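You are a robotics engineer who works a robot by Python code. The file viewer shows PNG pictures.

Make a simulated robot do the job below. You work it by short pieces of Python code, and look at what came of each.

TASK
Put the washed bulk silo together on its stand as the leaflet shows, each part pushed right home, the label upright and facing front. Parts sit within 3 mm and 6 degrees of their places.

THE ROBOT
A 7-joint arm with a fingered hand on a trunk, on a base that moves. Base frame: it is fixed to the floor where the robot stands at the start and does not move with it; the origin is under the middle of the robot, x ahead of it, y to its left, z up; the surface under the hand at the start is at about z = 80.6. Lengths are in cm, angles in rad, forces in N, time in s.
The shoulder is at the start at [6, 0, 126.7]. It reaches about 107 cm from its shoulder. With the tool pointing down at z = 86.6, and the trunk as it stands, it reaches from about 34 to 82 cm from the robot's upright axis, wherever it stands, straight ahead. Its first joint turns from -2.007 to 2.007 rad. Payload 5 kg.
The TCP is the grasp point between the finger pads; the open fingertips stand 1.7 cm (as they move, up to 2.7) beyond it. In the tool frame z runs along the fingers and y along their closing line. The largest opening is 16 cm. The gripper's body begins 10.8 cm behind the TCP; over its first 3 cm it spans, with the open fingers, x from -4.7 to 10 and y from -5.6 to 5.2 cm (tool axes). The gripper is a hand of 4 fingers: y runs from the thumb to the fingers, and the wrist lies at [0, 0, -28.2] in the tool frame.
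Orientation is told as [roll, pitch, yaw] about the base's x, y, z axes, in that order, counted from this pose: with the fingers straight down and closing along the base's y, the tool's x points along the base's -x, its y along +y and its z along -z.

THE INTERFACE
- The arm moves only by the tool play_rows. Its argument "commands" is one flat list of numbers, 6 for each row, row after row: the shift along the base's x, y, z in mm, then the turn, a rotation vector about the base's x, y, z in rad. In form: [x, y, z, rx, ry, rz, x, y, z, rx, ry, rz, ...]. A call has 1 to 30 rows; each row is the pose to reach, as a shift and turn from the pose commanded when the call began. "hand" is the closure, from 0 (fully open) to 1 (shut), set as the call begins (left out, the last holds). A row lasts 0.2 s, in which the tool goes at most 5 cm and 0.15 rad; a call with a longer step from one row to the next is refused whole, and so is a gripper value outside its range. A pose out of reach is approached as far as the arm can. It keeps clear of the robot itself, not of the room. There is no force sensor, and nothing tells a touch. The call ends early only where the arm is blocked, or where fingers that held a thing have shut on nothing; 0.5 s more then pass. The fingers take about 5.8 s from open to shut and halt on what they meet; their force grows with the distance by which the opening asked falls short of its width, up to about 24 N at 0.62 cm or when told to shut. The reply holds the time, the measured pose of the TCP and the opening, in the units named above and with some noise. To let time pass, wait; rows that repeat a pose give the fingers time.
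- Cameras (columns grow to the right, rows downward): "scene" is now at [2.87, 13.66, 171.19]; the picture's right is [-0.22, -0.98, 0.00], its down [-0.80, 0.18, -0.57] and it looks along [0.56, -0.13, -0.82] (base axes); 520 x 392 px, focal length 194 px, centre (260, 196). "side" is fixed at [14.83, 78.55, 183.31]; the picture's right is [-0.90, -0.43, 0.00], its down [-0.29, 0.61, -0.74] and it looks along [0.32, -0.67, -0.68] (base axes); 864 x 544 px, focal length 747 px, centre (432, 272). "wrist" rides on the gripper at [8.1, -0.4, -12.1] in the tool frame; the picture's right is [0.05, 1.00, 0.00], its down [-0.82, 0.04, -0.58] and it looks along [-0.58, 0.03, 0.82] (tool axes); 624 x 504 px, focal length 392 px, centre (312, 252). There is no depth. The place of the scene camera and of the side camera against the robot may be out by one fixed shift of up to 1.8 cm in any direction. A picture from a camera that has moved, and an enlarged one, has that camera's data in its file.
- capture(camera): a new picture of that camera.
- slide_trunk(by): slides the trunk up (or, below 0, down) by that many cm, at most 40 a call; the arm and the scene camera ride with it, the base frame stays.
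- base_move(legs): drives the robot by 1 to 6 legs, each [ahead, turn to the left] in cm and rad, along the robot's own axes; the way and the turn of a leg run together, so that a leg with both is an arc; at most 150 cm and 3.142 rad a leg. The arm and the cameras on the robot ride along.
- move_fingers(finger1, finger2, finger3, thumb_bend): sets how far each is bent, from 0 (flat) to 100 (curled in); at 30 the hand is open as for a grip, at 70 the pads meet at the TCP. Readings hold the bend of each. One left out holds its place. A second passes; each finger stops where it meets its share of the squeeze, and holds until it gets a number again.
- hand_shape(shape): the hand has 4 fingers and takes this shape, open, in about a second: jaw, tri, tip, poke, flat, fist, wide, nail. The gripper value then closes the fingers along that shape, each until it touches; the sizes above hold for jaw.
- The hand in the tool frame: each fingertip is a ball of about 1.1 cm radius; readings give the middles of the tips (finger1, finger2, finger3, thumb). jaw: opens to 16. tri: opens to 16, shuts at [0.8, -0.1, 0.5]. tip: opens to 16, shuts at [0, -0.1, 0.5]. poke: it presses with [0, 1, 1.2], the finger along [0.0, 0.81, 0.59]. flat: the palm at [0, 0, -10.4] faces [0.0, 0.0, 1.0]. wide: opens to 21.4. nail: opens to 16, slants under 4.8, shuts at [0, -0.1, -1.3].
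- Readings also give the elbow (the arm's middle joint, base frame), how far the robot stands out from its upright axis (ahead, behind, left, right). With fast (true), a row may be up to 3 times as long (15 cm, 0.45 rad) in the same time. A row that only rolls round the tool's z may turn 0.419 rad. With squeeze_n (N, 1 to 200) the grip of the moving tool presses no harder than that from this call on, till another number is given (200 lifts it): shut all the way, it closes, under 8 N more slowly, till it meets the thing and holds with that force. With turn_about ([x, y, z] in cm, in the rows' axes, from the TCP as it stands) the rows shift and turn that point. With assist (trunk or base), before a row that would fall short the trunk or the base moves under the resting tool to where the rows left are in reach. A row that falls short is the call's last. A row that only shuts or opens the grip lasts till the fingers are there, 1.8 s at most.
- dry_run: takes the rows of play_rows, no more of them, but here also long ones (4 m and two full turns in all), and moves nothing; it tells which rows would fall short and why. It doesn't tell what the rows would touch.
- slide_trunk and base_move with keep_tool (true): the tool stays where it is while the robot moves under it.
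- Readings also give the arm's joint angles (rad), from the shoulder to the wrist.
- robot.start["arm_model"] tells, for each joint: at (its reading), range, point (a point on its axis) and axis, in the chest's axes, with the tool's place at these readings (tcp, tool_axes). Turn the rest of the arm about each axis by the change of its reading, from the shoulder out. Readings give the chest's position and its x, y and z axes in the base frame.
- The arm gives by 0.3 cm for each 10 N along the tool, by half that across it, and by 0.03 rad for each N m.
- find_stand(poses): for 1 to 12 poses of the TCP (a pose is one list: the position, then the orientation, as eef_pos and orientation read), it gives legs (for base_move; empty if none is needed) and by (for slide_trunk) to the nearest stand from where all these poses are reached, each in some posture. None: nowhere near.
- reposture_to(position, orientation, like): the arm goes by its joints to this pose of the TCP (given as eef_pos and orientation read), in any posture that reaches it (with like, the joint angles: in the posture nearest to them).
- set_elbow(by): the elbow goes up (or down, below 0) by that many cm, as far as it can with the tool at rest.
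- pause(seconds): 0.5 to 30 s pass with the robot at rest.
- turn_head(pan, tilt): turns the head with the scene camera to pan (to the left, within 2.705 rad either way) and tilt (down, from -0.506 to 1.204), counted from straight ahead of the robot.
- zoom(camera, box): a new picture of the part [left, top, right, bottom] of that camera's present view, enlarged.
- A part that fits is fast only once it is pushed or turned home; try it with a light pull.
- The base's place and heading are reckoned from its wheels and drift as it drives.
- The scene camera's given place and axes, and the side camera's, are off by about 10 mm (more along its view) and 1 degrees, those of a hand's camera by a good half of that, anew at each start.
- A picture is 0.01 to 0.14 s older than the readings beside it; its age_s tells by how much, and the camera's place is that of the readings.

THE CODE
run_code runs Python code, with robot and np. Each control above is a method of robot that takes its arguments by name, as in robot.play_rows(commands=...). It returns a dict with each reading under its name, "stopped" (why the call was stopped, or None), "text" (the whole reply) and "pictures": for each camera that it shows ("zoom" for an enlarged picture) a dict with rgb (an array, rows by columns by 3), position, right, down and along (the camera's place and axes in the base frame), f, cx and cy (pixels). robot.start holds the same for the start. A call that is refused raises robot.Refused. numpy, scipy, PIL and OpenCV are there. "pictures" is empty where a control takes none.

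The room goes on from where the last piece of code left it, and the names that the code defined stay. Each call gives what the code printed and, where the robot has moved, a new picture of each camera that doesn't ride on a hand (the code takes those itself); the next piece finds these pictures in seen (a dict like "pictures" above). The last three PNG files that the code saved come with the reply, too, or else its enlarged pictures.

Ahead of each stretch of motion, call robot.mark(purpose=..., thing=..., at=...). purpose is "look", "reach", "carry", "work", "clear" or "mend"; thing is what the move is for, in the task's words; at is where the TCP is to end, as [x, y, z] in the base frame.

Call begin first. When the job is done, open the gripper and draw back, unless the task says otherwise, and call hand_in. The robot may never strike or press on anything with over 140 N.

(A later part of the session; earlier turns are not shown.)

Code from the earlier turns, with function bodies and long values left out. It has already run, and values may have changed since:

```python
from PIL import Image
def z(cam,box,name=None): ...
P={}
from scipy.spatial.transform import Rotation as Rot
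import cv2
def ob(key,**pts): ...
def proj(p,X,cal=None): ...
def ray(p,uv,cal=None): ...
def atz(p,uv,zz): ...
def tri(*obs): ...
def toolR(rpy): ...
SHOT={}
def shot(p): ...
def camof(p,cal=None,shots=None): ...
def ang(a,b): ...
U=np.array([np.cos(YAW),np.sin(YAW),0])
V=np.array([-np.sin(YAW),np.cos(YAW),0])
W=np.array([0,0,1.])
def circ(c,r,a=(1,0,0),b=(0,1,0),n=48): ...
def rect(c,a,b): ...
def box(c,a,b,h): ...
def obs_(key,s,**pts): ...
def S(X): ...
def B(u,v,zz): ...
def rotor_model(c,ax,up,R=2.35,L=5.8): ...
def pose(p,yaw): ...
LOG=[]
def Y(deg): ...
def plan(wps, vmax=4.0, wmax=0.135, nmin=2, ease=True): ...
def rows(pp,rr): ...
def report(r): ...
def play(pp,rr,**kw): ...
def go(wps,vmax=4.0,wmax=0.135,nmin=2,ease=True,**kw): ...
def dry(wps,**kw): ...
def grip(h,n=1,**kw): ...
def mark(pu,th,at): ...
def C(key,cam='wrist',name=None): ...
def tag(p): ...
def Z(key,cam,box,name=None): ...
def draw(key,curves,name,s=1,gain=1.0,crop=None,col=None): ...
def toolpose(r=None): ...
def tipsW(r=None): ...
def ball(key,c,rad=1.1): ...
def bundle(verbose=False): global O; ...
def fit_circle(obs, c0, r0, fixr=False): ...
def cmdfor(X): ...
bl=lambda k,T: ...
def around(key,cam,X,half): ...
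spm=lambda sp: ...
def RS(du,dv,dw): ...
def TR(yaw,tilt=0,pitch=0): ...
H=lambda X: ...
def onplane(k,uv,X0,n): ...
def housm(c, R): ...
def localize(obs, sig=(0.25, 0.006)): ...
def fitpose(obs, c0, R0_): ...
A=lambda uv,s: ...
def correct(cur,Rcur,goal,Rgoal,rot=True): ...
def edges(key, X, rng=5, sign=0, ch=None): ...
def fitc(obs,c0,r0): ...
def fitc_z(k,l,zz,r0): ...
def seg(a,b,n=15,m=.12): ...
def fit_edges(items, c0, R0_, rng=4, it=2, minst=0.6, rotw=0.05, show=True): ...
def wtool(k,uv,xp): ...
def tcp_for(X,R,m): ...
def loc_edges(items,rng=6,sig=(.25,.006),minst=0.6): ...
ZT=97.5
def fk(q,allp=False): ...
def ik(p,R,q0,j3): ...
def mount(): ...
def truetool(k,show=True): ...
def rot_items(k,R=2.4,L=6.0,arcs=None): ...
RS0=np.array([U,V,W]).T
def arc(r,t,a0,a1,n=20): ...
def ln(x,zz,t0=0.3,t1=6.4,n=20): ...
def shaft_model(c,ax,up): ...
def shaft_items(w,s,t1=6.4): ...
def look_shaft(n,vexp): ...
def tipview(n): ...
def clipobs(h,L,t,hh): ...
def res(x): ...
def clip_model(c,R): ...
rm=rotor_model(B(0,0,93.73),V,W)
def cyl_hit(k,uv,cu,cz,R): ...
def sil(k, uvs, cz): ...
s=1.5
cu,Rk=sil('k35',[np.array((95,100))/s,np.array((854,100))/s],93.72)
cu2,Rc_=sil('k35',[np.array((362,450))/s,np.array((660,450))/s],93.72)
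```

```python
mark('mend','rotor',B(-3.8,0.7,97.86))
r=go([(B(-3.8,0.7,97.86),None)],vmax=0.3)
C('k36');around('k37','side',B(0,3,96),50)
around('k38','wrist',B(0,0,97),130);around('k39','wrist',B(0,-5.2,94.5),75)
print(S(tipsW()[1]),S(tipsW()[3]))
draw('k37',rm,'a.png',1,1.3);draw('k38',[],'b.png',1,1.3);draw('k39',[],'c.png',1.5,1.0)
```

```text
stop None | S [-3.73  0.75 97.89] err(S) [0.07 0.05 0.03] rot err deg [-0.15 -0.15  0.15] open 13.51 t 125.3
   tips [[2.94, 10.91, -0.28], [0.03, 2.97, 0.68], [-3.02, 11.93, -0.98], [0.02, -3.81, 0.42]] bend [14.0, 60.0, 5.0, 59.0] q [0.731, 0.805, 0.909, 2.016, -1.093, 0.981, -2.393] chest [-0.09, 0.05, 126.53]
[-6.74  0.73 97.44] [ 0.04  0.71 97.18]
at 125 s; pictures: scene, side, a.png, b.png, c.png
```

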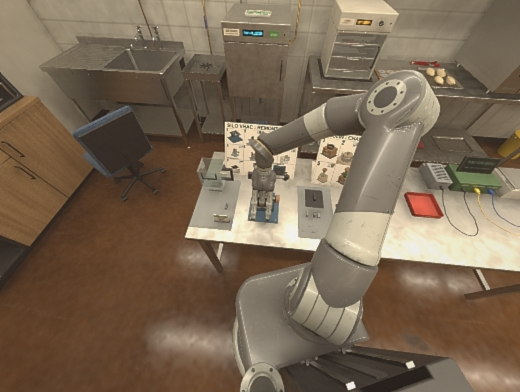

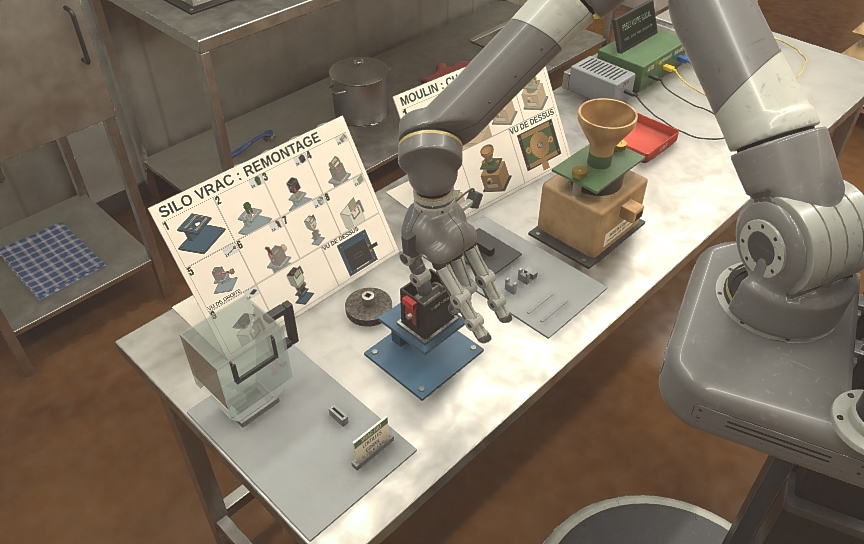

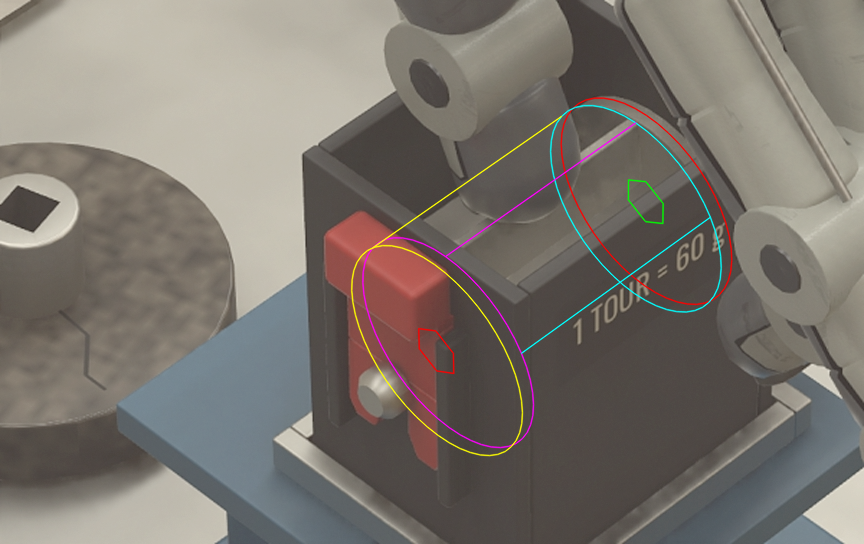

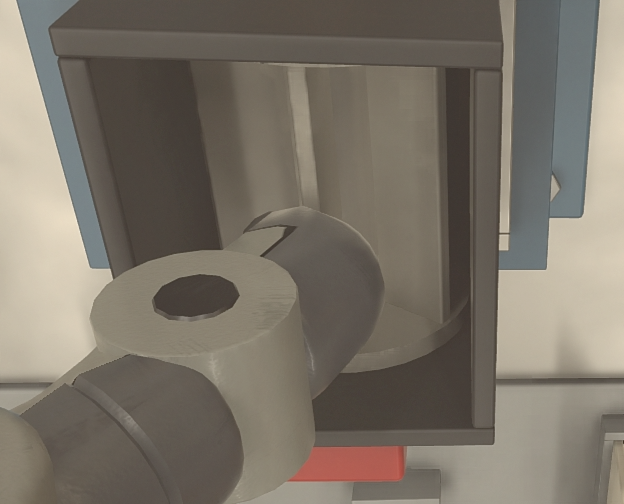

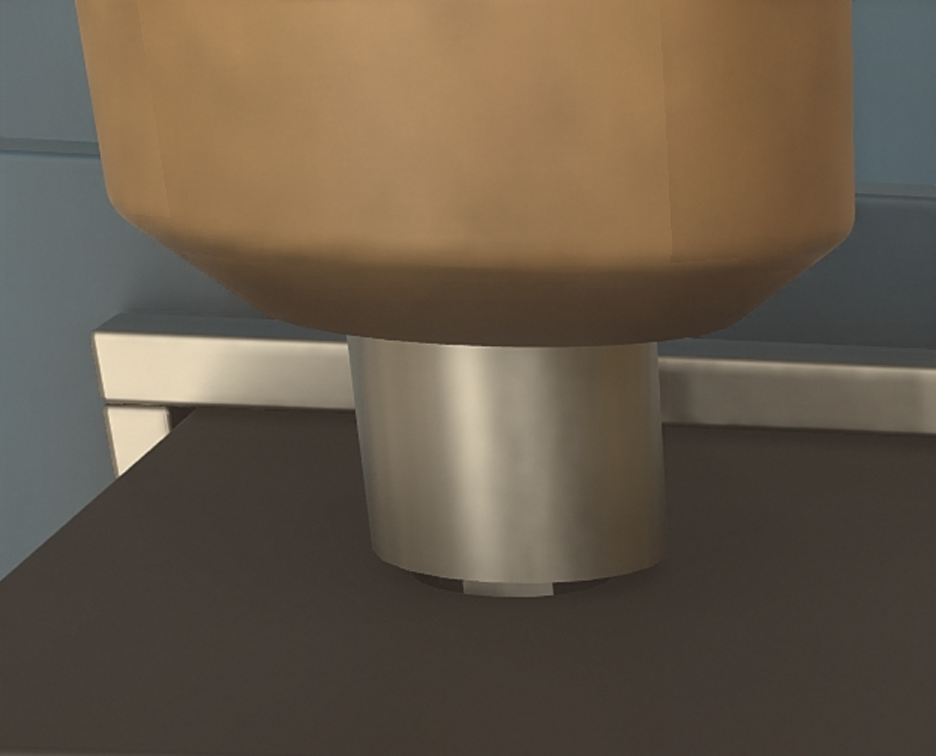

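```python
def unroll(k,cu=-0.05,cz=93.72,R=2.09,v0=-6.9,v1=-5.6):
    th=np.radians(np.arange(-70,70,0.2));vs=np.linspace(v0,v1,60)
    X=np.array([B(cu+R*np.sin(t),v,cz+R*np.cos(t)) for v in vs for t in th])
    uv=proj(k,X).reshape(60,-1,2).astype(np.float32)-0.5
    im=cv2.remap(P[k]['rgb'].astype(np.float32).mean(2),uv[...,0],uv[...,1],cv2.INTER_CUBIC)
    return im
ims=[]
for k in ['k28','k31','k35','k39','w31','w32']:
    im=unroll(k);m=im>0
    bl_=cv2.GaussianBlur(im,(0,0),15)/np.maximum(cv2.GaussianBlur(m.astype(np.float32),(0,0),15),1e-3)
    ims.append(np.clip(128+(im-bl_)*18,0,255)*m);ims.append(np.zeros((4,im.shape[1])))
    print(k,P[k]['last']['clock'])
I=np.vstack(ims).astype(np.uint8)
Image.fromarray(cv2.resize(I,None,fx=1.6,fy=2)).save('a.png')
```

```text
k28 122.7
k31 124.6
k35 124.6
k39 125.3
w31 100.8
w32 103.5
at 125 s; pictures: a.png
```

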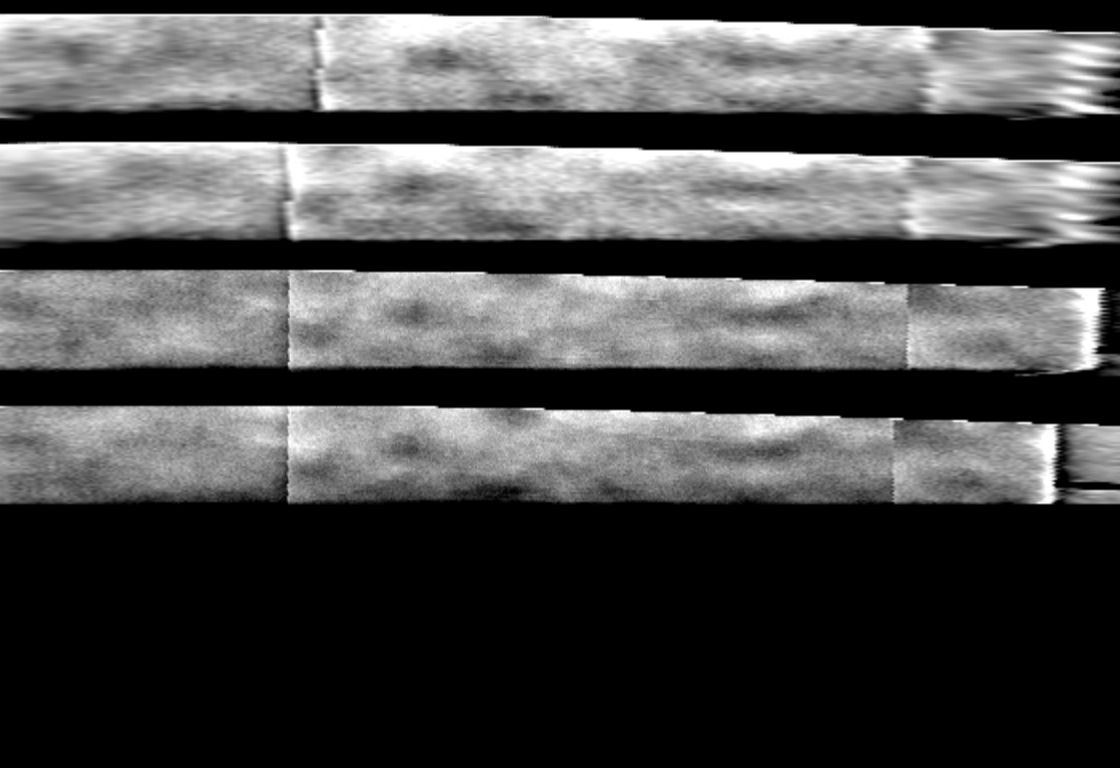

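```python
for p,R,r in LOG:
    if r['clock']<104:
        e=S(np.array(r['eef_pos']))-S(p);re=np.degrees((Rot.from_euler('xyz',r['orientation'])*R.inv()).as_rotvec())@np.array([U,V,W]).T
        print(r['clock'],S(p),'err',e,'rot',re.round(1),r.get('shape'),r['opening'],r['bend'],r['fingertips'][1],r['fingertips'][3])
```

```text
56.0] [0.02, 3.76, 0.59] [-0.01, -4.04, 0.49]
18.3 [ -5.22 -30.8   86.55] err [ 0.11 -0.13  0.05] rot [-0.2  0.1  0.2] fingers 5.66 [62.0, 56.0, 65.0, 56.0] [0.02, 3.76, 0.59] [-0.01, -4.04, 0.49]
19.2 [ -5.22 -30.8   86.55] err [ 0.1  -0.11  0.07] rot [-0.2  0.1  0.2] fingers 4.18 [69.0, 59.0, 69.0, 59.0] [-0.02, 3.32, 0.62] [0.03, -3.52, 0.4]
20.5 [ -5.22 -30.8   86.55] err [-0.02 -0.04  0.04] rot [-0.2  0.1  0.2] fingers 2.84 [73.0, 60.0, 72.0, 64.0] [0.0, 3.14, 0.79] [-0.06, -2.58, 0.47]
21.8 [ -5.22 -30.8   92.05] err [-0.03 -0.07 -0.08] rot [-0.3 -0.   0.2] fingers 2.93 [72.0, 59.0, 72.0, 64.0] [0.0, 3.14, 0.79] [0.0, -2.51, 0.44]
24.7 [-0.62 -0.3  96.4 ] err [0.08 0.06 0.  ] rot [0.1 0.2 0.3] fingers 2.94 [72.0, 59.0, 72.0, 64.0] [0.0, 3.14, 0.79] [0.0, -2.51, 0.44]
26.6 [-0.37 -0.17 91.65] err [0.06 0.22 0.  ] rot [0.1 0.1 0.2] fingers 2.94 [72.0, 60.0, 72.0, 64.0] [0.05, 3.06, 0.81] [0.0, -2.51, 0.44]
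27.5 [-0.37 -0.17 91.65] err [ 0.04  0.2  -0.03] rot [-0.   0.1  0.1] fingers 3.48 [72.0, 56.0, 72.0, 60.0] [0.0, 3.84, 0.7] [-0.02, -3.3, 0.42]
28.5 [-0.37  0.83 96.15] err [ 0.12  0.05 -0.03] rot [-0.1 -0.1 -0.2] fingers 3.49 [72.0, 56.0, 72.0, 60.0] [0.0, 3.84, 0.7] [-0.02, -3.3, 0.42]
29.4 [-0.37  0.83 96.15] err [ 0.13  0.04 -0.04] rot [-0.1 -0.1 -0.3] jaw 15.84 [34.0, 32.0, 32.0, 32.0] [-0.06, 8.68, 0.69] [0.01, -8.88, 0.43]
32.5 [ 0.16 29.72 93.71] err [-0.   -0.17  0.  ] rot [ 0.1  0.1 -0.1] jaw 8.01 [50.0, 50.0, 50.0, 50.0] [0.04, 5.02, 0.56] [-0.01, -5.38, 0.44]
34.0 [ 0.17 29.74 88.15] err [-0.    0.01  0.01] rot [-0.2  0.2 -0. ] jaw 6.97 [52.0, 52.0, 53.0, 53.0] [-0.07, 4.62, 0.57] [-0.06, -4.7, 0.39]
35.5 [ 0.17 29.74 88.15] err [-0.03 -0.06 -0.  ] rot [-0.2  0.1  0.1] jaw 5.25 [57.0, 57.0, 57.0, 57.0] [-0.01, 3.75, 0.76] [0.09, -3.93, 0.41]
40.0 [ 0.02 -0.05 97.97] err [ 0.06  0.01 -0.11] rot [ 0.  -0.3  0.1] jaw 5.25 [57.0, 57.0, 57.0, 57.0] [0.03, 3.61, 0.57] [0.09, -3.93, 0.41]
40.8 [-0.17  0.36 97.25] err [ 0.04 -0.06 -0.09] rot [-0.2 -0.   0.1] jaw 5.25 [57.0, 57.0, 57.0, 57.0] [0.03, 3.61, 0.57] [0.09, -3.93, 0.41]
42.2 [-0.07  0.34 96.1 ] err [ 0.16 -0.09  0.12] rot [-0.2 -0.1  0.1] jaw 5.25 [57.0, 57.0, 57.0, 57.0] [0.03, 3.61, 0.57] [0.09, -3.93, 0.41]
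42.8 [-0.07  0.34 95.85] err [ 0.17 -0.09  0.33] rot [-0.2 -0.1  0.1] jaw 5.28 [57.0, 57.0, 57.0, 57.0] [0.03, 3.61, 0.57] [0.09, -3.93, 0.41]
43.5 [-0.07  0.34 96.6 ] err [ 0.09  0.06 -0.25] rot [-0.2  0.   0.2] jaw 5.28 [56.0, 57.0, 57.0, 57.0] [0.03, 3.61, 0.57] [0.09, -3.93, 0.41]
44.5 [-0.07  0.34 96.25] err [ 0.07  0.04 -0.01] rot [-0.2  0.   0.2] jaw 6.78 [53.0, 53.0, 53.0, 53.0] [0.06, 4.51, 0.72] [-0.03, -4.76, 0.36]
46.1 [ -3.48   0.95 102.5 ] err [ 0.07  0.05 -0.07] rot [-0.1 -0.2 -0.1] jaw 6.96 [52.0, 53.0, 53.0, 52.0] [0.06, 4.51, 0.72] [-0.03, -4.85, 0.33]
47.0 [ -3.48   0.95 102.5 ] err [ 0.06  0.06 -0.08] rot [-0.1 -0.1 -0.1] flat 0.0 [63.0, 52.0, 63.0, 22.0] [-0.02, 3.76, 1.97] [-0.07, 2.2, 0.45]
47.9 [ -3.48   0.95 102.5 ] err [ 0.06  0.06 -0.08] rot [-0.1 -0.1 -0.1] tip 16.03 [6.0, 30.0, 7.0, 30.0] [-0.04, 8.56, 1.01] [-0.01, -9.06, 0.64]
49.6 [-8.48  1.05 96.5 ] err [ 0.06  0.   -0.03] rot [-0.1 -0.1 -0.1] tip 16.03 [1.0, 29.0, 1.0, 29.0] [0.0, 8.87, 0.89] [-0.05, -9.15, 0.51]
51.5 [-7.99  0.9  94.7 ] err [ 0.06  0.11 -0.17] rot [ 0.1  0.  -0.1] tip 16.03 [1.0, 29.0, 1.0, 29.0] [0.0, 8.87, 0.89] [-0.05, -9.15, 0.51]
52.4 [-7.99  0.9  94.2 ] err [ 0.09  0.07 -0.06] rot [ 0.2 -0.3  0.1] tip 16.03 [1.0, 29.0, 1.0, 29.0] [0.0, 8.87, 0.89] [-0.05, -9.15, 0.51]
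53.2 [-7.99  0.9  93.8 ] err [0.12 0.02 0.21] rot [ 0.1 -1.1 -0.1] tip 15.94 [1.0, 29.0, 1.0, 30.0] [0.0, 8.87, 0.89] [-0.06, -9.34, 0.4]
53.8 [-7.99  0.9  93.45] err [ 0.04 -0.08  0.34] rot [-0.  -1.9 -0.2] tip 15.96 [1.0, 29.0, 1.0, 30.0] [0.0, 8.87, 0.89] [-0.06, -9.22, 0.37]
55.5 [ -8.14   0.75 103.  ] err [-0.    0.03 -0.06] rot [ 0.1 -0.1 -0.1] tip 16.0 [1.0, 29.0, 1.0, 30.0] [0.0, 8.87, 0.89] [0.05, -9.26, 0.34]
60.4 [ -8.07 -24.46  88.8 ] err [ 0.14 -0.08 -0.04] rot [0.1 0.  0. ] tip 1.68 [2.0, 66.0, 2.0, 66.0] [-0.04, 1.8, 0.61] [0.03, -2.12, 0.4]
62.0 [ -8.19 -24.38  85.79] err [0.18 0.04 0.11] rot [ 0.1 -0.1  0. ] tip 0.68 [3.0, 69.0, 1.0, 68.0] [0.03, 1.31, 0.53] [0.03, -1.5, 0.37]
62.9 [ -8.19 -24.38  85.79] err [ 0.04  0.05 -0.06] rot [ 0.1 -0.1  0. ] tip 0.26 [8.0, 71.0, 7.0, 69.0] [0.05, 0.8, 0.45] [0.02, -1.41, 0.26]
64.2 [ -8.19 -24.38  87.29] err [ 0.19 -0.   -0.14] rot [0.1 0.  0. ] tip 0.22 [26.0, 71.0, 26.0, 69.0] [0.05, 0.8, 0.45] [0.02, -1.41, 0.26]
65.1 [ -8.19 -24.38  87.29] err [ 0.2   0.02 -0.15] rot [0.1 0.  0. ] fingers 9.55 [26.0, 70.0, 25.0, 70.0] [-0.05, 1.09, 0.58] [0.05, -1.16, 0.44]
68.6 [ -0.     0.25 103.  ] err [ 0.06  0.11 -0.07] rot [-0.1  0.1 -0.1] fingers 9.51 [26.0, 70.0, 26.0, 70.0] [-0.05, 1.09, 0.58] [0.05, -1.16, 0.44]
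70.5 [ 0.06  0.15 98.25] err [ 0.03  0.02 -0.04] rot [-0.1 -0.   0. ] fingers 9.51 [26.0, 70.0, 26.0, 70.0] [-0.05, 1.09, 0.58] [0.05, -1.16, 0.44]
71.8 [ 0.06  0.15 98.25] err [-0.13  0.04  0.04] rot [-0.1 -0.   0. ] fingers 10.0 [25.0, 69.0, 26.0, 69.0] [0.02, 1.24, 0.6] [-0.01, -1.35, 0.27]
75.4 [  0.05 -31.1   86.74] err [ 0.05 -0.08 -0.06] rot [0.3 0.1 0.2] tip 5.04 [2.0, 57.0, 2.0, 58.0] [-0.03, 3.54, 0.5] [0.03, -3.78, 0.39]
76.8 [  0.03 -31.06  83.56] err [ 0.14 -0.03  0.01] rot [0.3 0.  0.1] tip 5.04 [2.0, 57.0, 2.0, 58.0] [-0.03, 3.54, 0.5] [0.03, -3.78, 0.39]
77.9 [  0.03 -31.06  83.56] err [0.16 0.01 0.  ] rot [0.3 0.  0.1] fingers 14.21 [2.0, 59.0, 2.0, 63.0] [-0.03, 3.12, 0.79] [0.02, -2.87, 0.35]
79.1 [  0.03 -31.06  85.56] err [-0.05  0.06 -0.05] rot [0.3 0.  0.2] fingers 14.19 [2.0, 59.0, 2.0, 62.0] [-0.03, 3.12, 0.79] [-0.01, -2.79, 0.41]
80.6 [  0.03 -31.06  83.54] err [0.17 0.06 0.12] rot [0.3 0.  0.1] fingers 14.19 [2.0, 59.0, 4.0, 62.0] [-0.03, 3.12, 0.79] [-0.01, -2.79, 0.41]
81.5 [  0.03 -31.06  83.54] err [ 0.27 -0.1   0.09] rot [ 0.2 -0.3 -0.1] fingers 13.77 [2.0, 58.0, 6.0, 66.0] [0.01, 3.42, 0.81] [0.02, -2.31, 0.59]
82.8 [  0.38 -31.06  85.74] err [ 0.    0.02 -0.07] rot [0.2 0.1 0. ] fingers 13.39 [2.0, 56.0, 6.0, 66.0] [0.02, 3.75, 0.9] [0.01, -1.96, 0.39]
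84.2 [  0.38 -29.56  88.74] err [0.21 0.   0.05] rot [-0.2 -0.   0.1] fingers 13.38 [2.0, 56.0, 6.0, 66.0] [0.02, 3.75, 0.9] [0.01, -1.96, 0.39]
86.5 [  0.85 -15.25  94.38] err [ 0.04 -0.06  0.03] rot [-0.1 -0.1 -0.1] fingers 13.38 [2.0, 56.0, 6.0, 66.0] [0.02, 3.75, 0.9] [0.01, -1.96, 0.39]
88.2 [  0.9  -12.64  94.45] err [0.08 0.04 0.02] rot [-0.2 -0.3  0.3] fingers 13.38 [2.0, 56.0, 7.0, 66.0] [0.02, 3.75, 0.9] [0.01, -1.96, 0.39]
90.9 [ 0.85 -7.04 94.43] err [ 0.02  0.03 -0.06] rot [-0.1 -0.3  0.2] fingers 13.38 [2.0, 56.0, 7.0, 66.0] [0.02, 3.75, 0.9] [0.01, -1.96, 0.39]
92.5 [ 0.85 -5.74 94.43] err [ 0.11 -0.26 -0.06] rot [-0.2 -0.1  0. ] fingers 13.38 [2.0, 56.0, 7.0, 66.0] [0.02, 3.75, 0.9] [0.01, -1.96, 0.39]
93.2 [ 0.85 -6.29 94.43] err [ 0.05  0.02 -0.  ] rot [-0.1 -0.2  0.1] fingers 13.37 [2.0, 56.0, 7.0, 66.0] [0.02, 3.75, 0.9] [0.01, -1.96, 0.39]
94.6 [ 0.85 -5.34 94.43] err [ 0.01 -0.6  -0.17] rot [-0.4 -0.1  0.1] fingers 13.38 [2.0, 56.0, 7.0, 66.0] [0.02, 3.75, 0.9] [0.01, -1.96, 0.39]
95.4 [ 0.85 -5.86 94.43] err [-0.32  0.05 -0.12] rot [-0.   0.1  0.3] fingers 13.92 [2.0, 58.0, 9.0, 64.0] [-0.1, 3.42, 0.93] [0.01, -2.63, 0.34]
96.6 [ 0.85 -5.86 94.43] err [ 0.08 -0.03 -0.13] rot [-0.1 -0.2  0.2] fingers 14.5 [2.0, 52.0, 11.0, 61.0] [-0.07, 4.63, 0.7] [-0.08, -3.05, 0.44]
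97.7 [  0.77  -5.77 100.39] err [ 0.11 -0.07 -0.  ] rot [-0.1 -0.1  0.1] fingers 14.45 [2.0, 53.0, 11.0, 61.0] [0.04, 4.46, 0.75] [-0.08, -3.05, 0.44]
100.8 [ 0.46 20.74 89.84] err [-0.07  0.07 -0.04] rot [-0.1 -0.1  0.2] tip 3.5 [1.0, 61.0, 2.0, 61.0] [0.0, 2.78, 0.54] [0.05, -3.02, 0.43]
102.2 [ 0.51 20.9  86.07] err [ 0.03  0.16 -0.11] rot [-0.1 -0.1  0.2] tip 3.01 [3.0, 62.0, 2.0, 62.0] [0.02, 2.53, 0.63] [0.02, -2.78, 0.45]
103.5 [ 0.51 20.9  86.07] err [ 0.04  0.16 -0.12] rot [-0.1 -0.1  0.2] tip 2.13 [16.0, 65.0, 13.0, 64.0] [0.0, 1.98, 0.56] [-0.03, -2.29, 0.46]
at 125 s; pictures: none, as the robot has not moved
```

```python
mark('mend','shaft knob',B(-4.05,-6.15,97.5))
r=go([(B(-3.8,0.4,99.4),None),(B(-3.78,-2.0,100.2),None),(B(-3.75,-4.8,100.1),None),(B(-3.72,-6.2,98.8),None),(B(-3.72,-6.25,97.52),None)],vmax=1.4)
r=go([(B(-4.05,-6.15,97.5),None)],vmax=0.2)
C('k40');around('k41','side',B(0,3,96),50)
around('k42','wrist',B(0,-4,95),130)
print(S(tipsW()[1]),S(tipsW()[3]))
draw('k41',rm,'a.png',1,1.3);draw('k40',[],'b.png',1,1.2);draw('k42',[],'c.png',1.5,1.0)
```

```text
stop None | S [-3.59 -6.23 97.66] err(S) [0.13 0.02 0.14] rot err deg [-0.03 -0.32  0.1 ] open 13.41 t 127.6
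   tips [[2.94, 10.91, -0.28], [0.03, 2.97, 0.68], [-3.02, 11.93, -0.98], [0.03, -3.66, 0.51]] bend [14.0, 60.0, 5.0, 59.0] q [0.88, 0.77, 0.895, 2.073, -1.08, 0.939, -2.506] chest [-0.14, 0.04, 126.54]
stop None | S [-3.83 -6.19 97.6 ] err(S) [ 0.22 -0.04  0.1 ] rot err deg [-0.21 -0.55  0.1 ] open 13.5 t 128.2
   tips [[2.94, 10.91, -0.28], [0.03, 2.97, 0.68], [-3.02, 11.93, -0.98], [0.05, -3.84, 0.47]] bend [14.0, 60.0, 5.0, 59.0] q [0.88, 0.763, 0.895, 2.086, -1.084, 0.929, -2.494] chest [-0.12, 0.04, 126.53]
[-6.84 -6.21 97.13] [-0.04 -6.27 96.86]
at 128 s; pictures: scene, side, a.png, b.png, c.png
```

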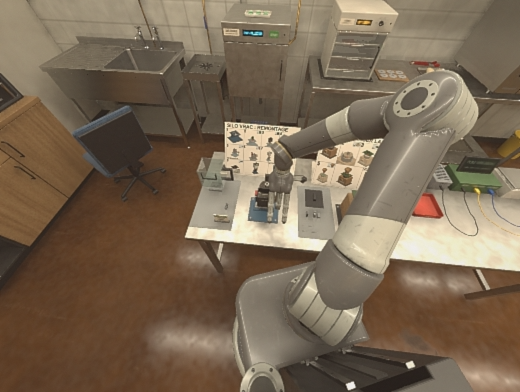

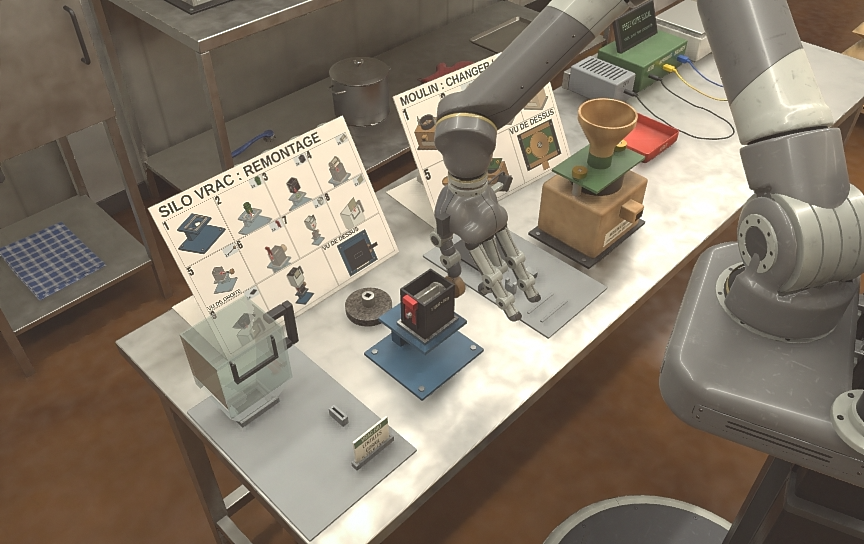

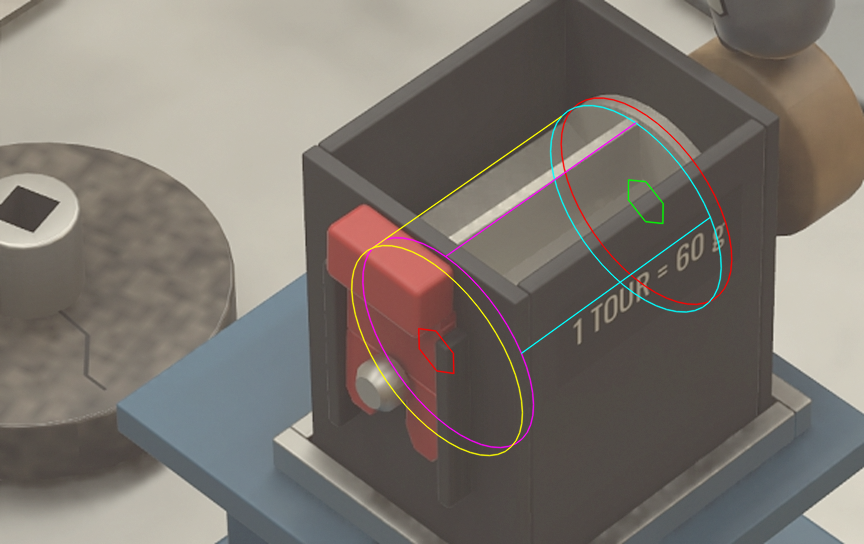

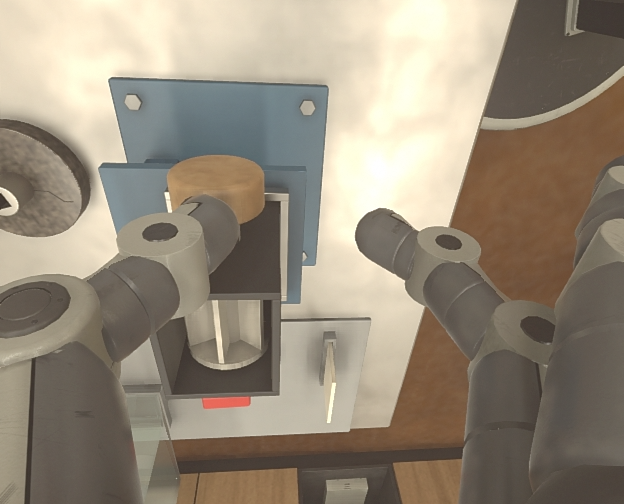

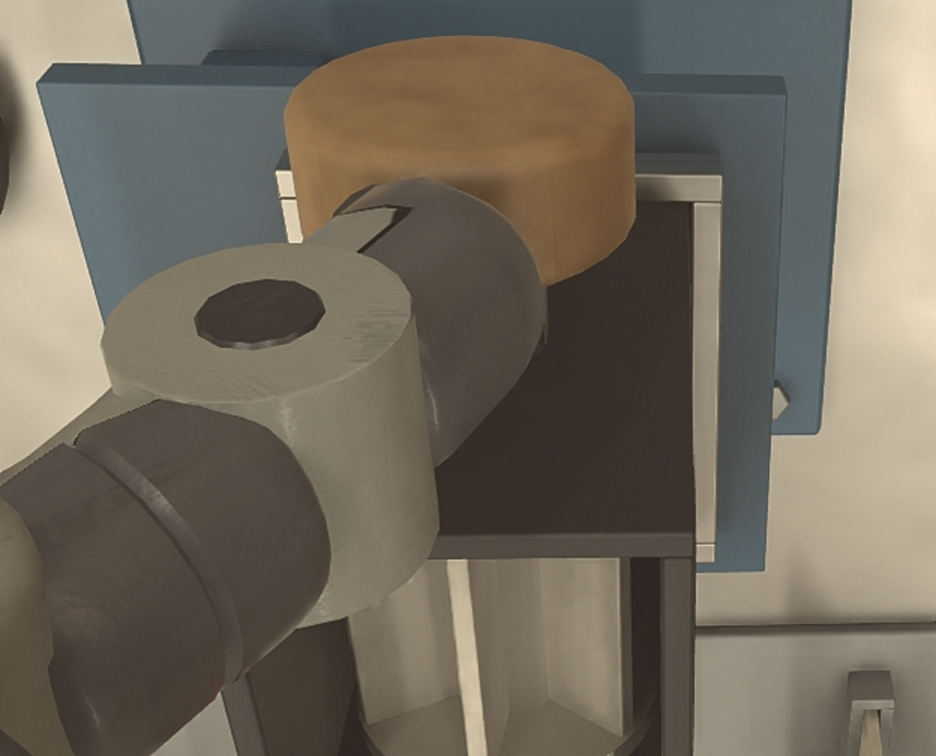

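```python
around('k43','wrist',B(0,1,96),85)
draw('k43',[],'a.png',1.5,1.3)
localize([('k40',B(-2.9,-3.57,ZT),(280.5,293.5)),('k40',B(-2.9,3.57,ZT),(280,395)),('k40',B(2.9,3.57,ZT),(168,399.5)),('k42',B(-2.9,-3.57,ZT),np.array((694,534))/1.5)])
def knobroll(k,uvs,cz=93.65):
    cu,Rk=sil(k,uvs,cz);print('knob centre u',cu,Rk)
    im=unroll(k,cu,cz,Rk,-7.0,-5.8);pr=cv2.GaussianBlur(im,(0,0),2).mean(0);g=np.gradient(pr);th=np.arange(-70,70,0.2)
    m=(th>-48)&(th<-22);a=th[m][np.argmax((g-cv2.GaussianBlur(g[None],(0,0),12)[0])[m])];print('seam',a,'roll',a+38.6)
    return im
im=knobroll('k42',[np.array((292,170))/1.5,np.array((635.5,170))/1.5])
Image.fromarray(cv2.resize(np.clip(128+(im-cv2.GaussianBlur(im,(0,0),15))*18,0,255).astype(np.uint8),None,fx=1.6,fy=2)).save('b.png')
```

```text
loc [ 0.14 -0.02 -0.3 ] [ 0.06 -0.11  0.28] max px 0.5841841377223318
knob centre u -0.1092313524337764 2.091019537017092
seam -33.99999999999949 roll 4.600000000000513
at 128 s; pictures: a.png, b.png
```

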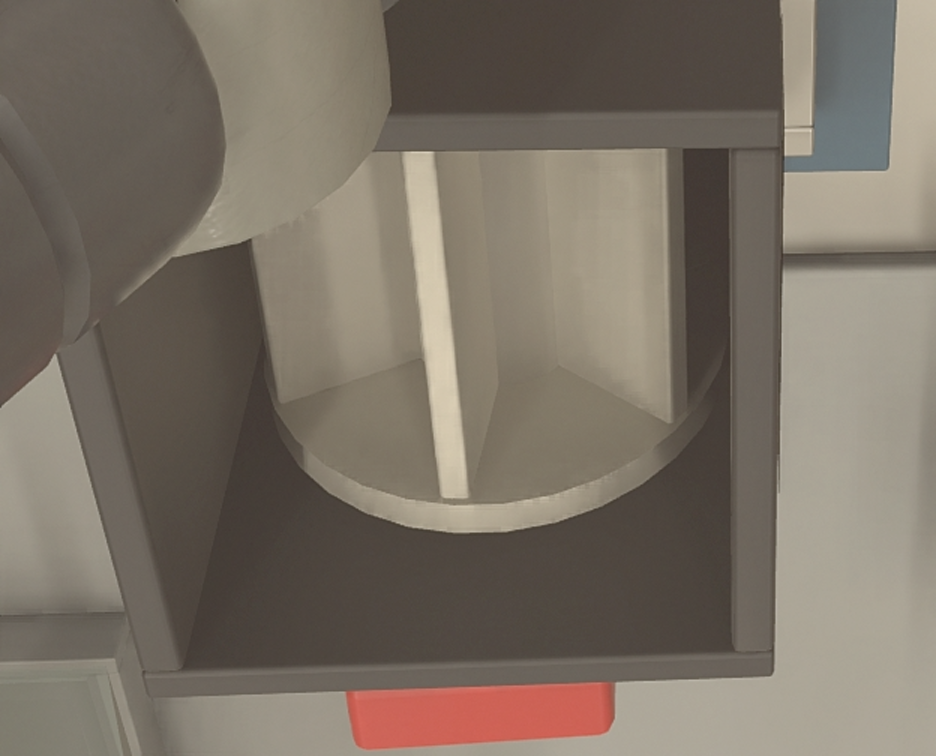

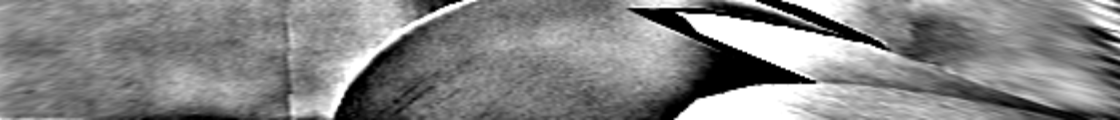

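```python
mark('mend','shaft knob',B(-4.3,-6.15,97.5))
r=go([(B(-4.3,-6.15,97.5),None)],vmax=0.2)
C('k44');around('k45','side',B(0,3,96),50)
around('k46','wrist',B(0,-4,95),130);around('k47','wrist',B(0,1,96),85)
print(S(tipsW()[1]),S(tipsW()[3]))
SHOT[P['k44']['shot']]=SHOT[P['k40']['shot']].copy()
draw('k45',rm,'a.png',1,1.3);draw('k47',[],'b.png',1.5,1.3);draw('k46',[],'c.png',1.5,1.0)
```

```text
stop None | S [-4.04 -6.33 97.7 ] err(S) [ 0.26 -0.18  0.2 ] rot err deg [-0.21 -0.72  0.04] open 13.62 t 128.8
   tips [[2.94, 10.91, -0.28], [0.03, 2.97, 0.68], [-3.02, 11.93, -0.98], [-0.06, -3.89, 0.5]] bend [14.0, 60.0, 5.0, 58.0] q [0.892, 0.768, 0.911, 2.094, -1.101, 0.932, -2.477] chest [-0.11, 0.03, 126.54]
[-7.05 -6.34 97.22] [-0.19 -6.29 96.94]
at 129 s; pictures: scene, side, a.png, b.png, c.png
```

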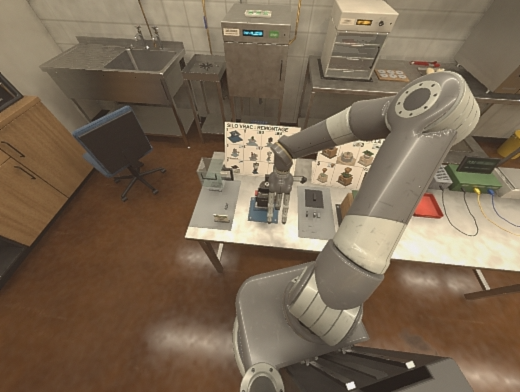

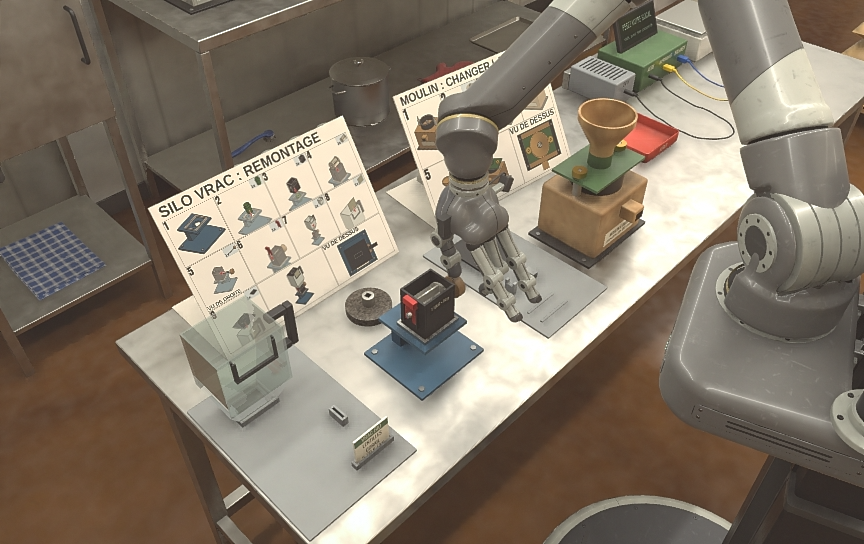

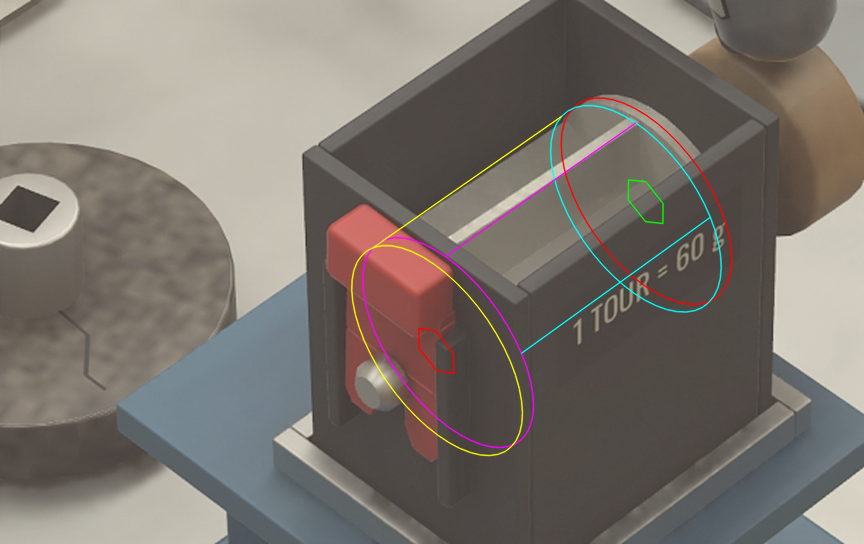

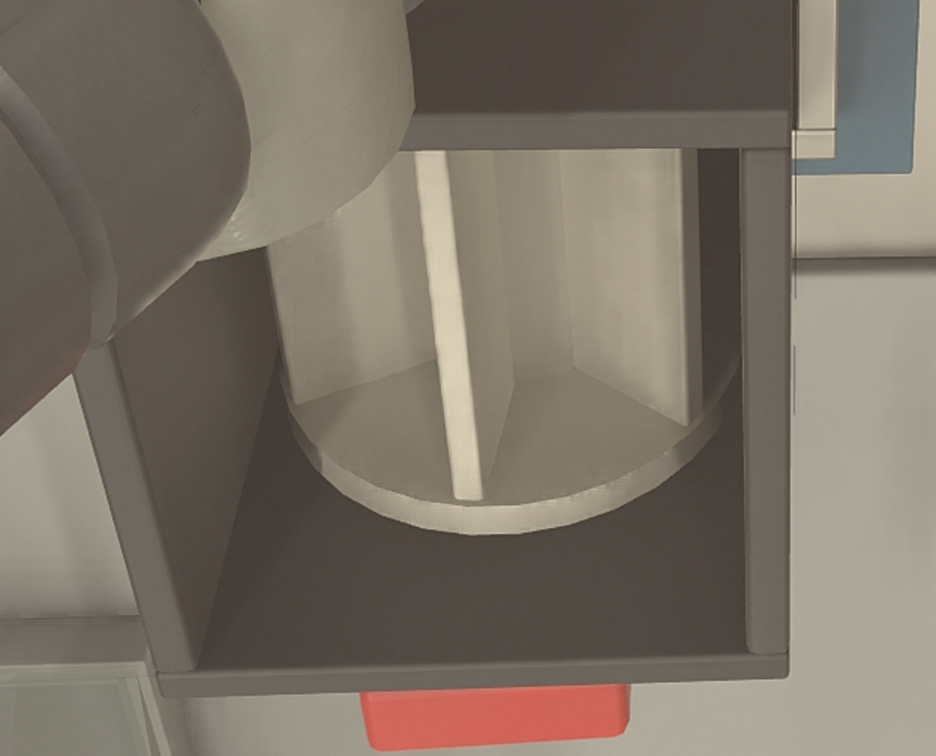

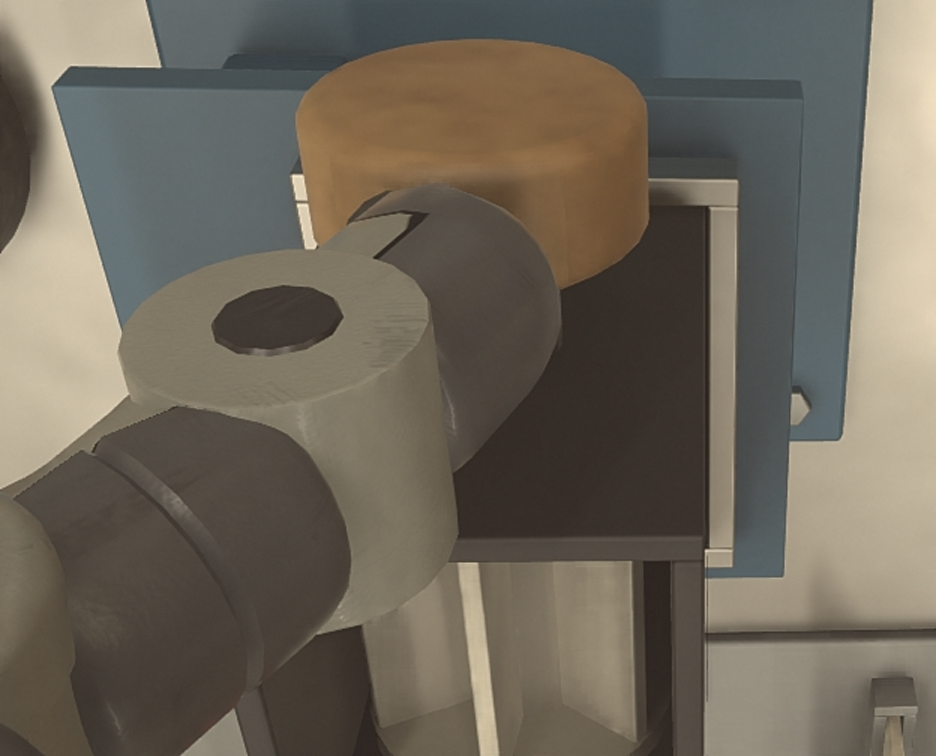

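```python
mark('mend','shaft knob',B(-4.36,-6.2,97.72))
r=go([(B(-4.36,-6.2,97.72),None)],vmax=0.1)
C('k48');around('k49','side',B(0,3,96),50)
around('k50','wrist',B(0,-4,95),130);around('k51','wrist',B(0,1,96),85)
print(S(tipsW()[1]),S(tipsW()[3]))
draw('k49',rm,'a.png',1,1.3);draw('k51',[],'b.png',1.5,1.3);draw('k50',[],'c.png',1.5,1.0)
```

```text
stop None | S [-4.07 -6.17 97.66] err(S) [ 0.29  0.03 -0.06] rot err deg [-0.15 -0.38  0.21] open 13.61 t 129.9
   tips [[2.94, 10.91, -0.28], [0.03, 2.97, 0.68], [-3.02, 11.93, -0.98], [-0.06, -3.89, 0.5]] bend [14.0, 60.0, 5.0, 58.0] q [0.894, 0.766, 0.913, 2.094, -1.098, 0.937, -2.485] chest [-0.1, 0.05, 126.54]
[-7.09 -6.19 97.2 ] [-0.23 -6.12 96.88]
at 130 s; pictures: scene, side, a.png, b.png, c.png
```

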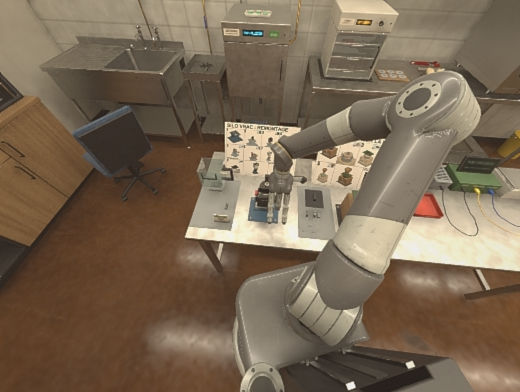

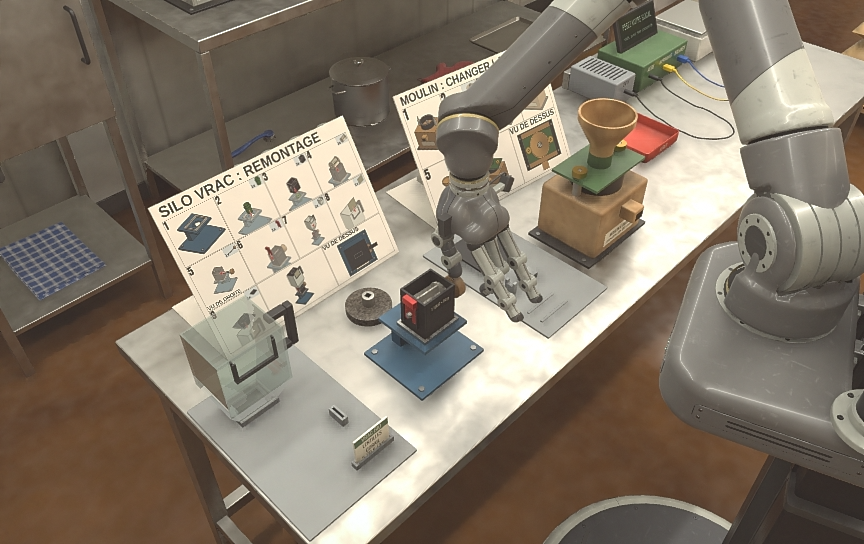

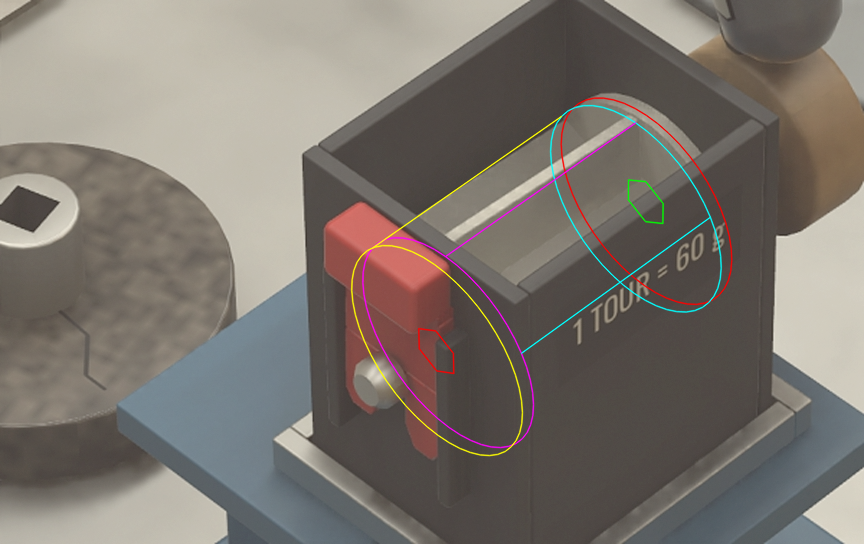

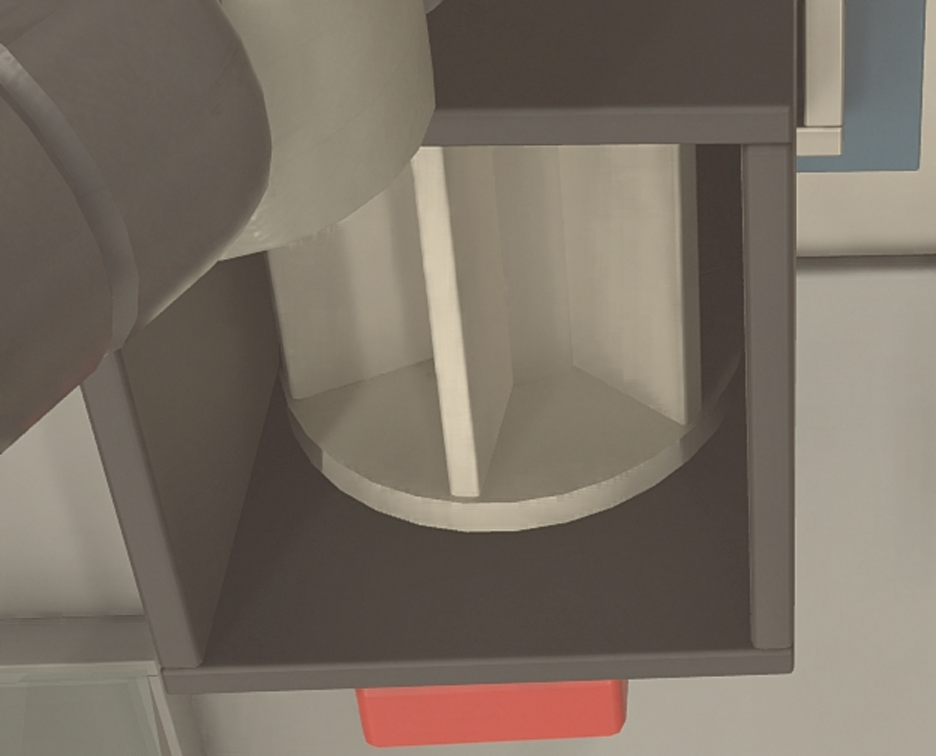

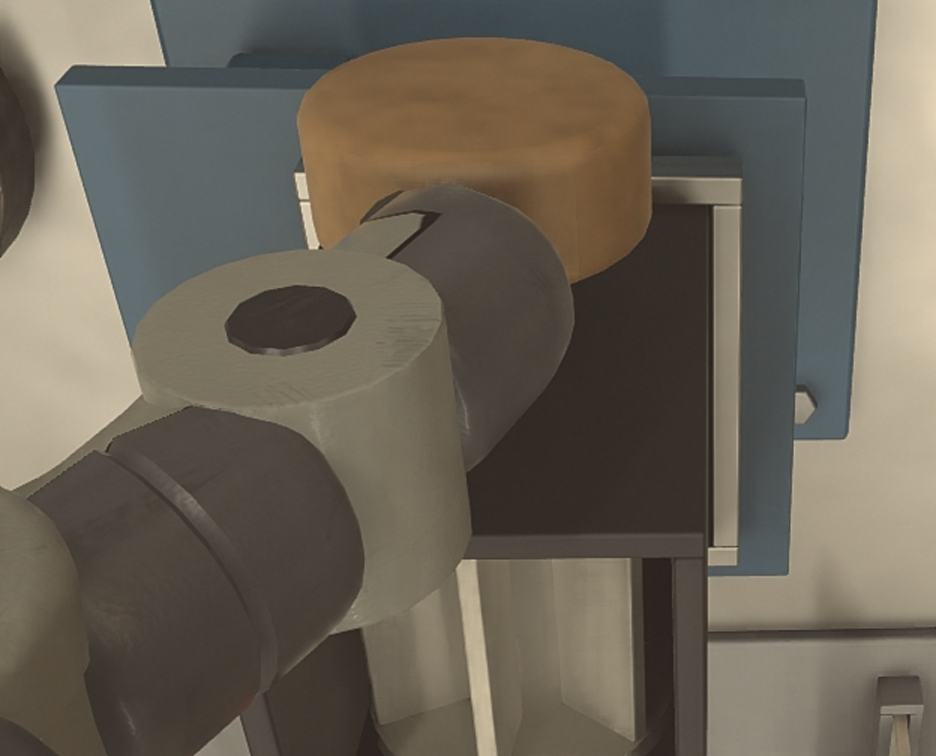

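```python
s=1.5
localize([('k50',B(-2.9,-3.57,ZT),A((706,533),s)),('k51',B(-2.9,3.57,ZT),A((793,673),s)),('k51',B(2.9,3.57,ZT),A((167,695),s)),('k51',B(-2.9,-3.18,ZT),A((795,143),s))])
im=knobroll('k50',[A((305,170),s),A((651.5,170),s)])
def rotorroll(k,top,back,front,vv=2.65):
    X=[S(onplane(k,A(q,1.5),B(0,vv,0),V)) for q in (top,back,front)]
    print(np.array(X));d=X[1]-X[2];m=(X[1]+X[2])/2
    print('roll by side vanes',-np.degrees(np.arctan2(d[2],d[0])),'by top',np.degrees(np.arctan2((X[0]-m)[0],(X[0]-m)[2])))
rotorroll('k51',(465,497),(293,399),(683,425))
def rfit(k,obs):
    return fitpose([(k,m,A(q,1.5)) for m,q in obs],B(0,2.65,93.8),RS0)
for th in (2,5):
    t=np.radians(th);draw('k51',rotor_model(B(0.07,0.05,93.8),V,W*np.cos(t)+U*np.sin(t)),'a.png' if th==2 else 'b.png',1.5,1.3)
```

```text
loc [-0.13  0.09 -0.3 ] [0.37 0.23 0.01] max px 0.5495481747665281
knob centre u -0.09377999305116677 2.0981020581042706
seam -37.79999999999954 roll 0.800000000000459
[[ 0.28  2.65 96.05]
 [ 2.14  2.65 94.76]
 [-1.78  2.65 95.22]]
roll by side vanes 6.637014545044315 by top 5.273165931160545
at 130 s; pictures: a.png, b.png
```

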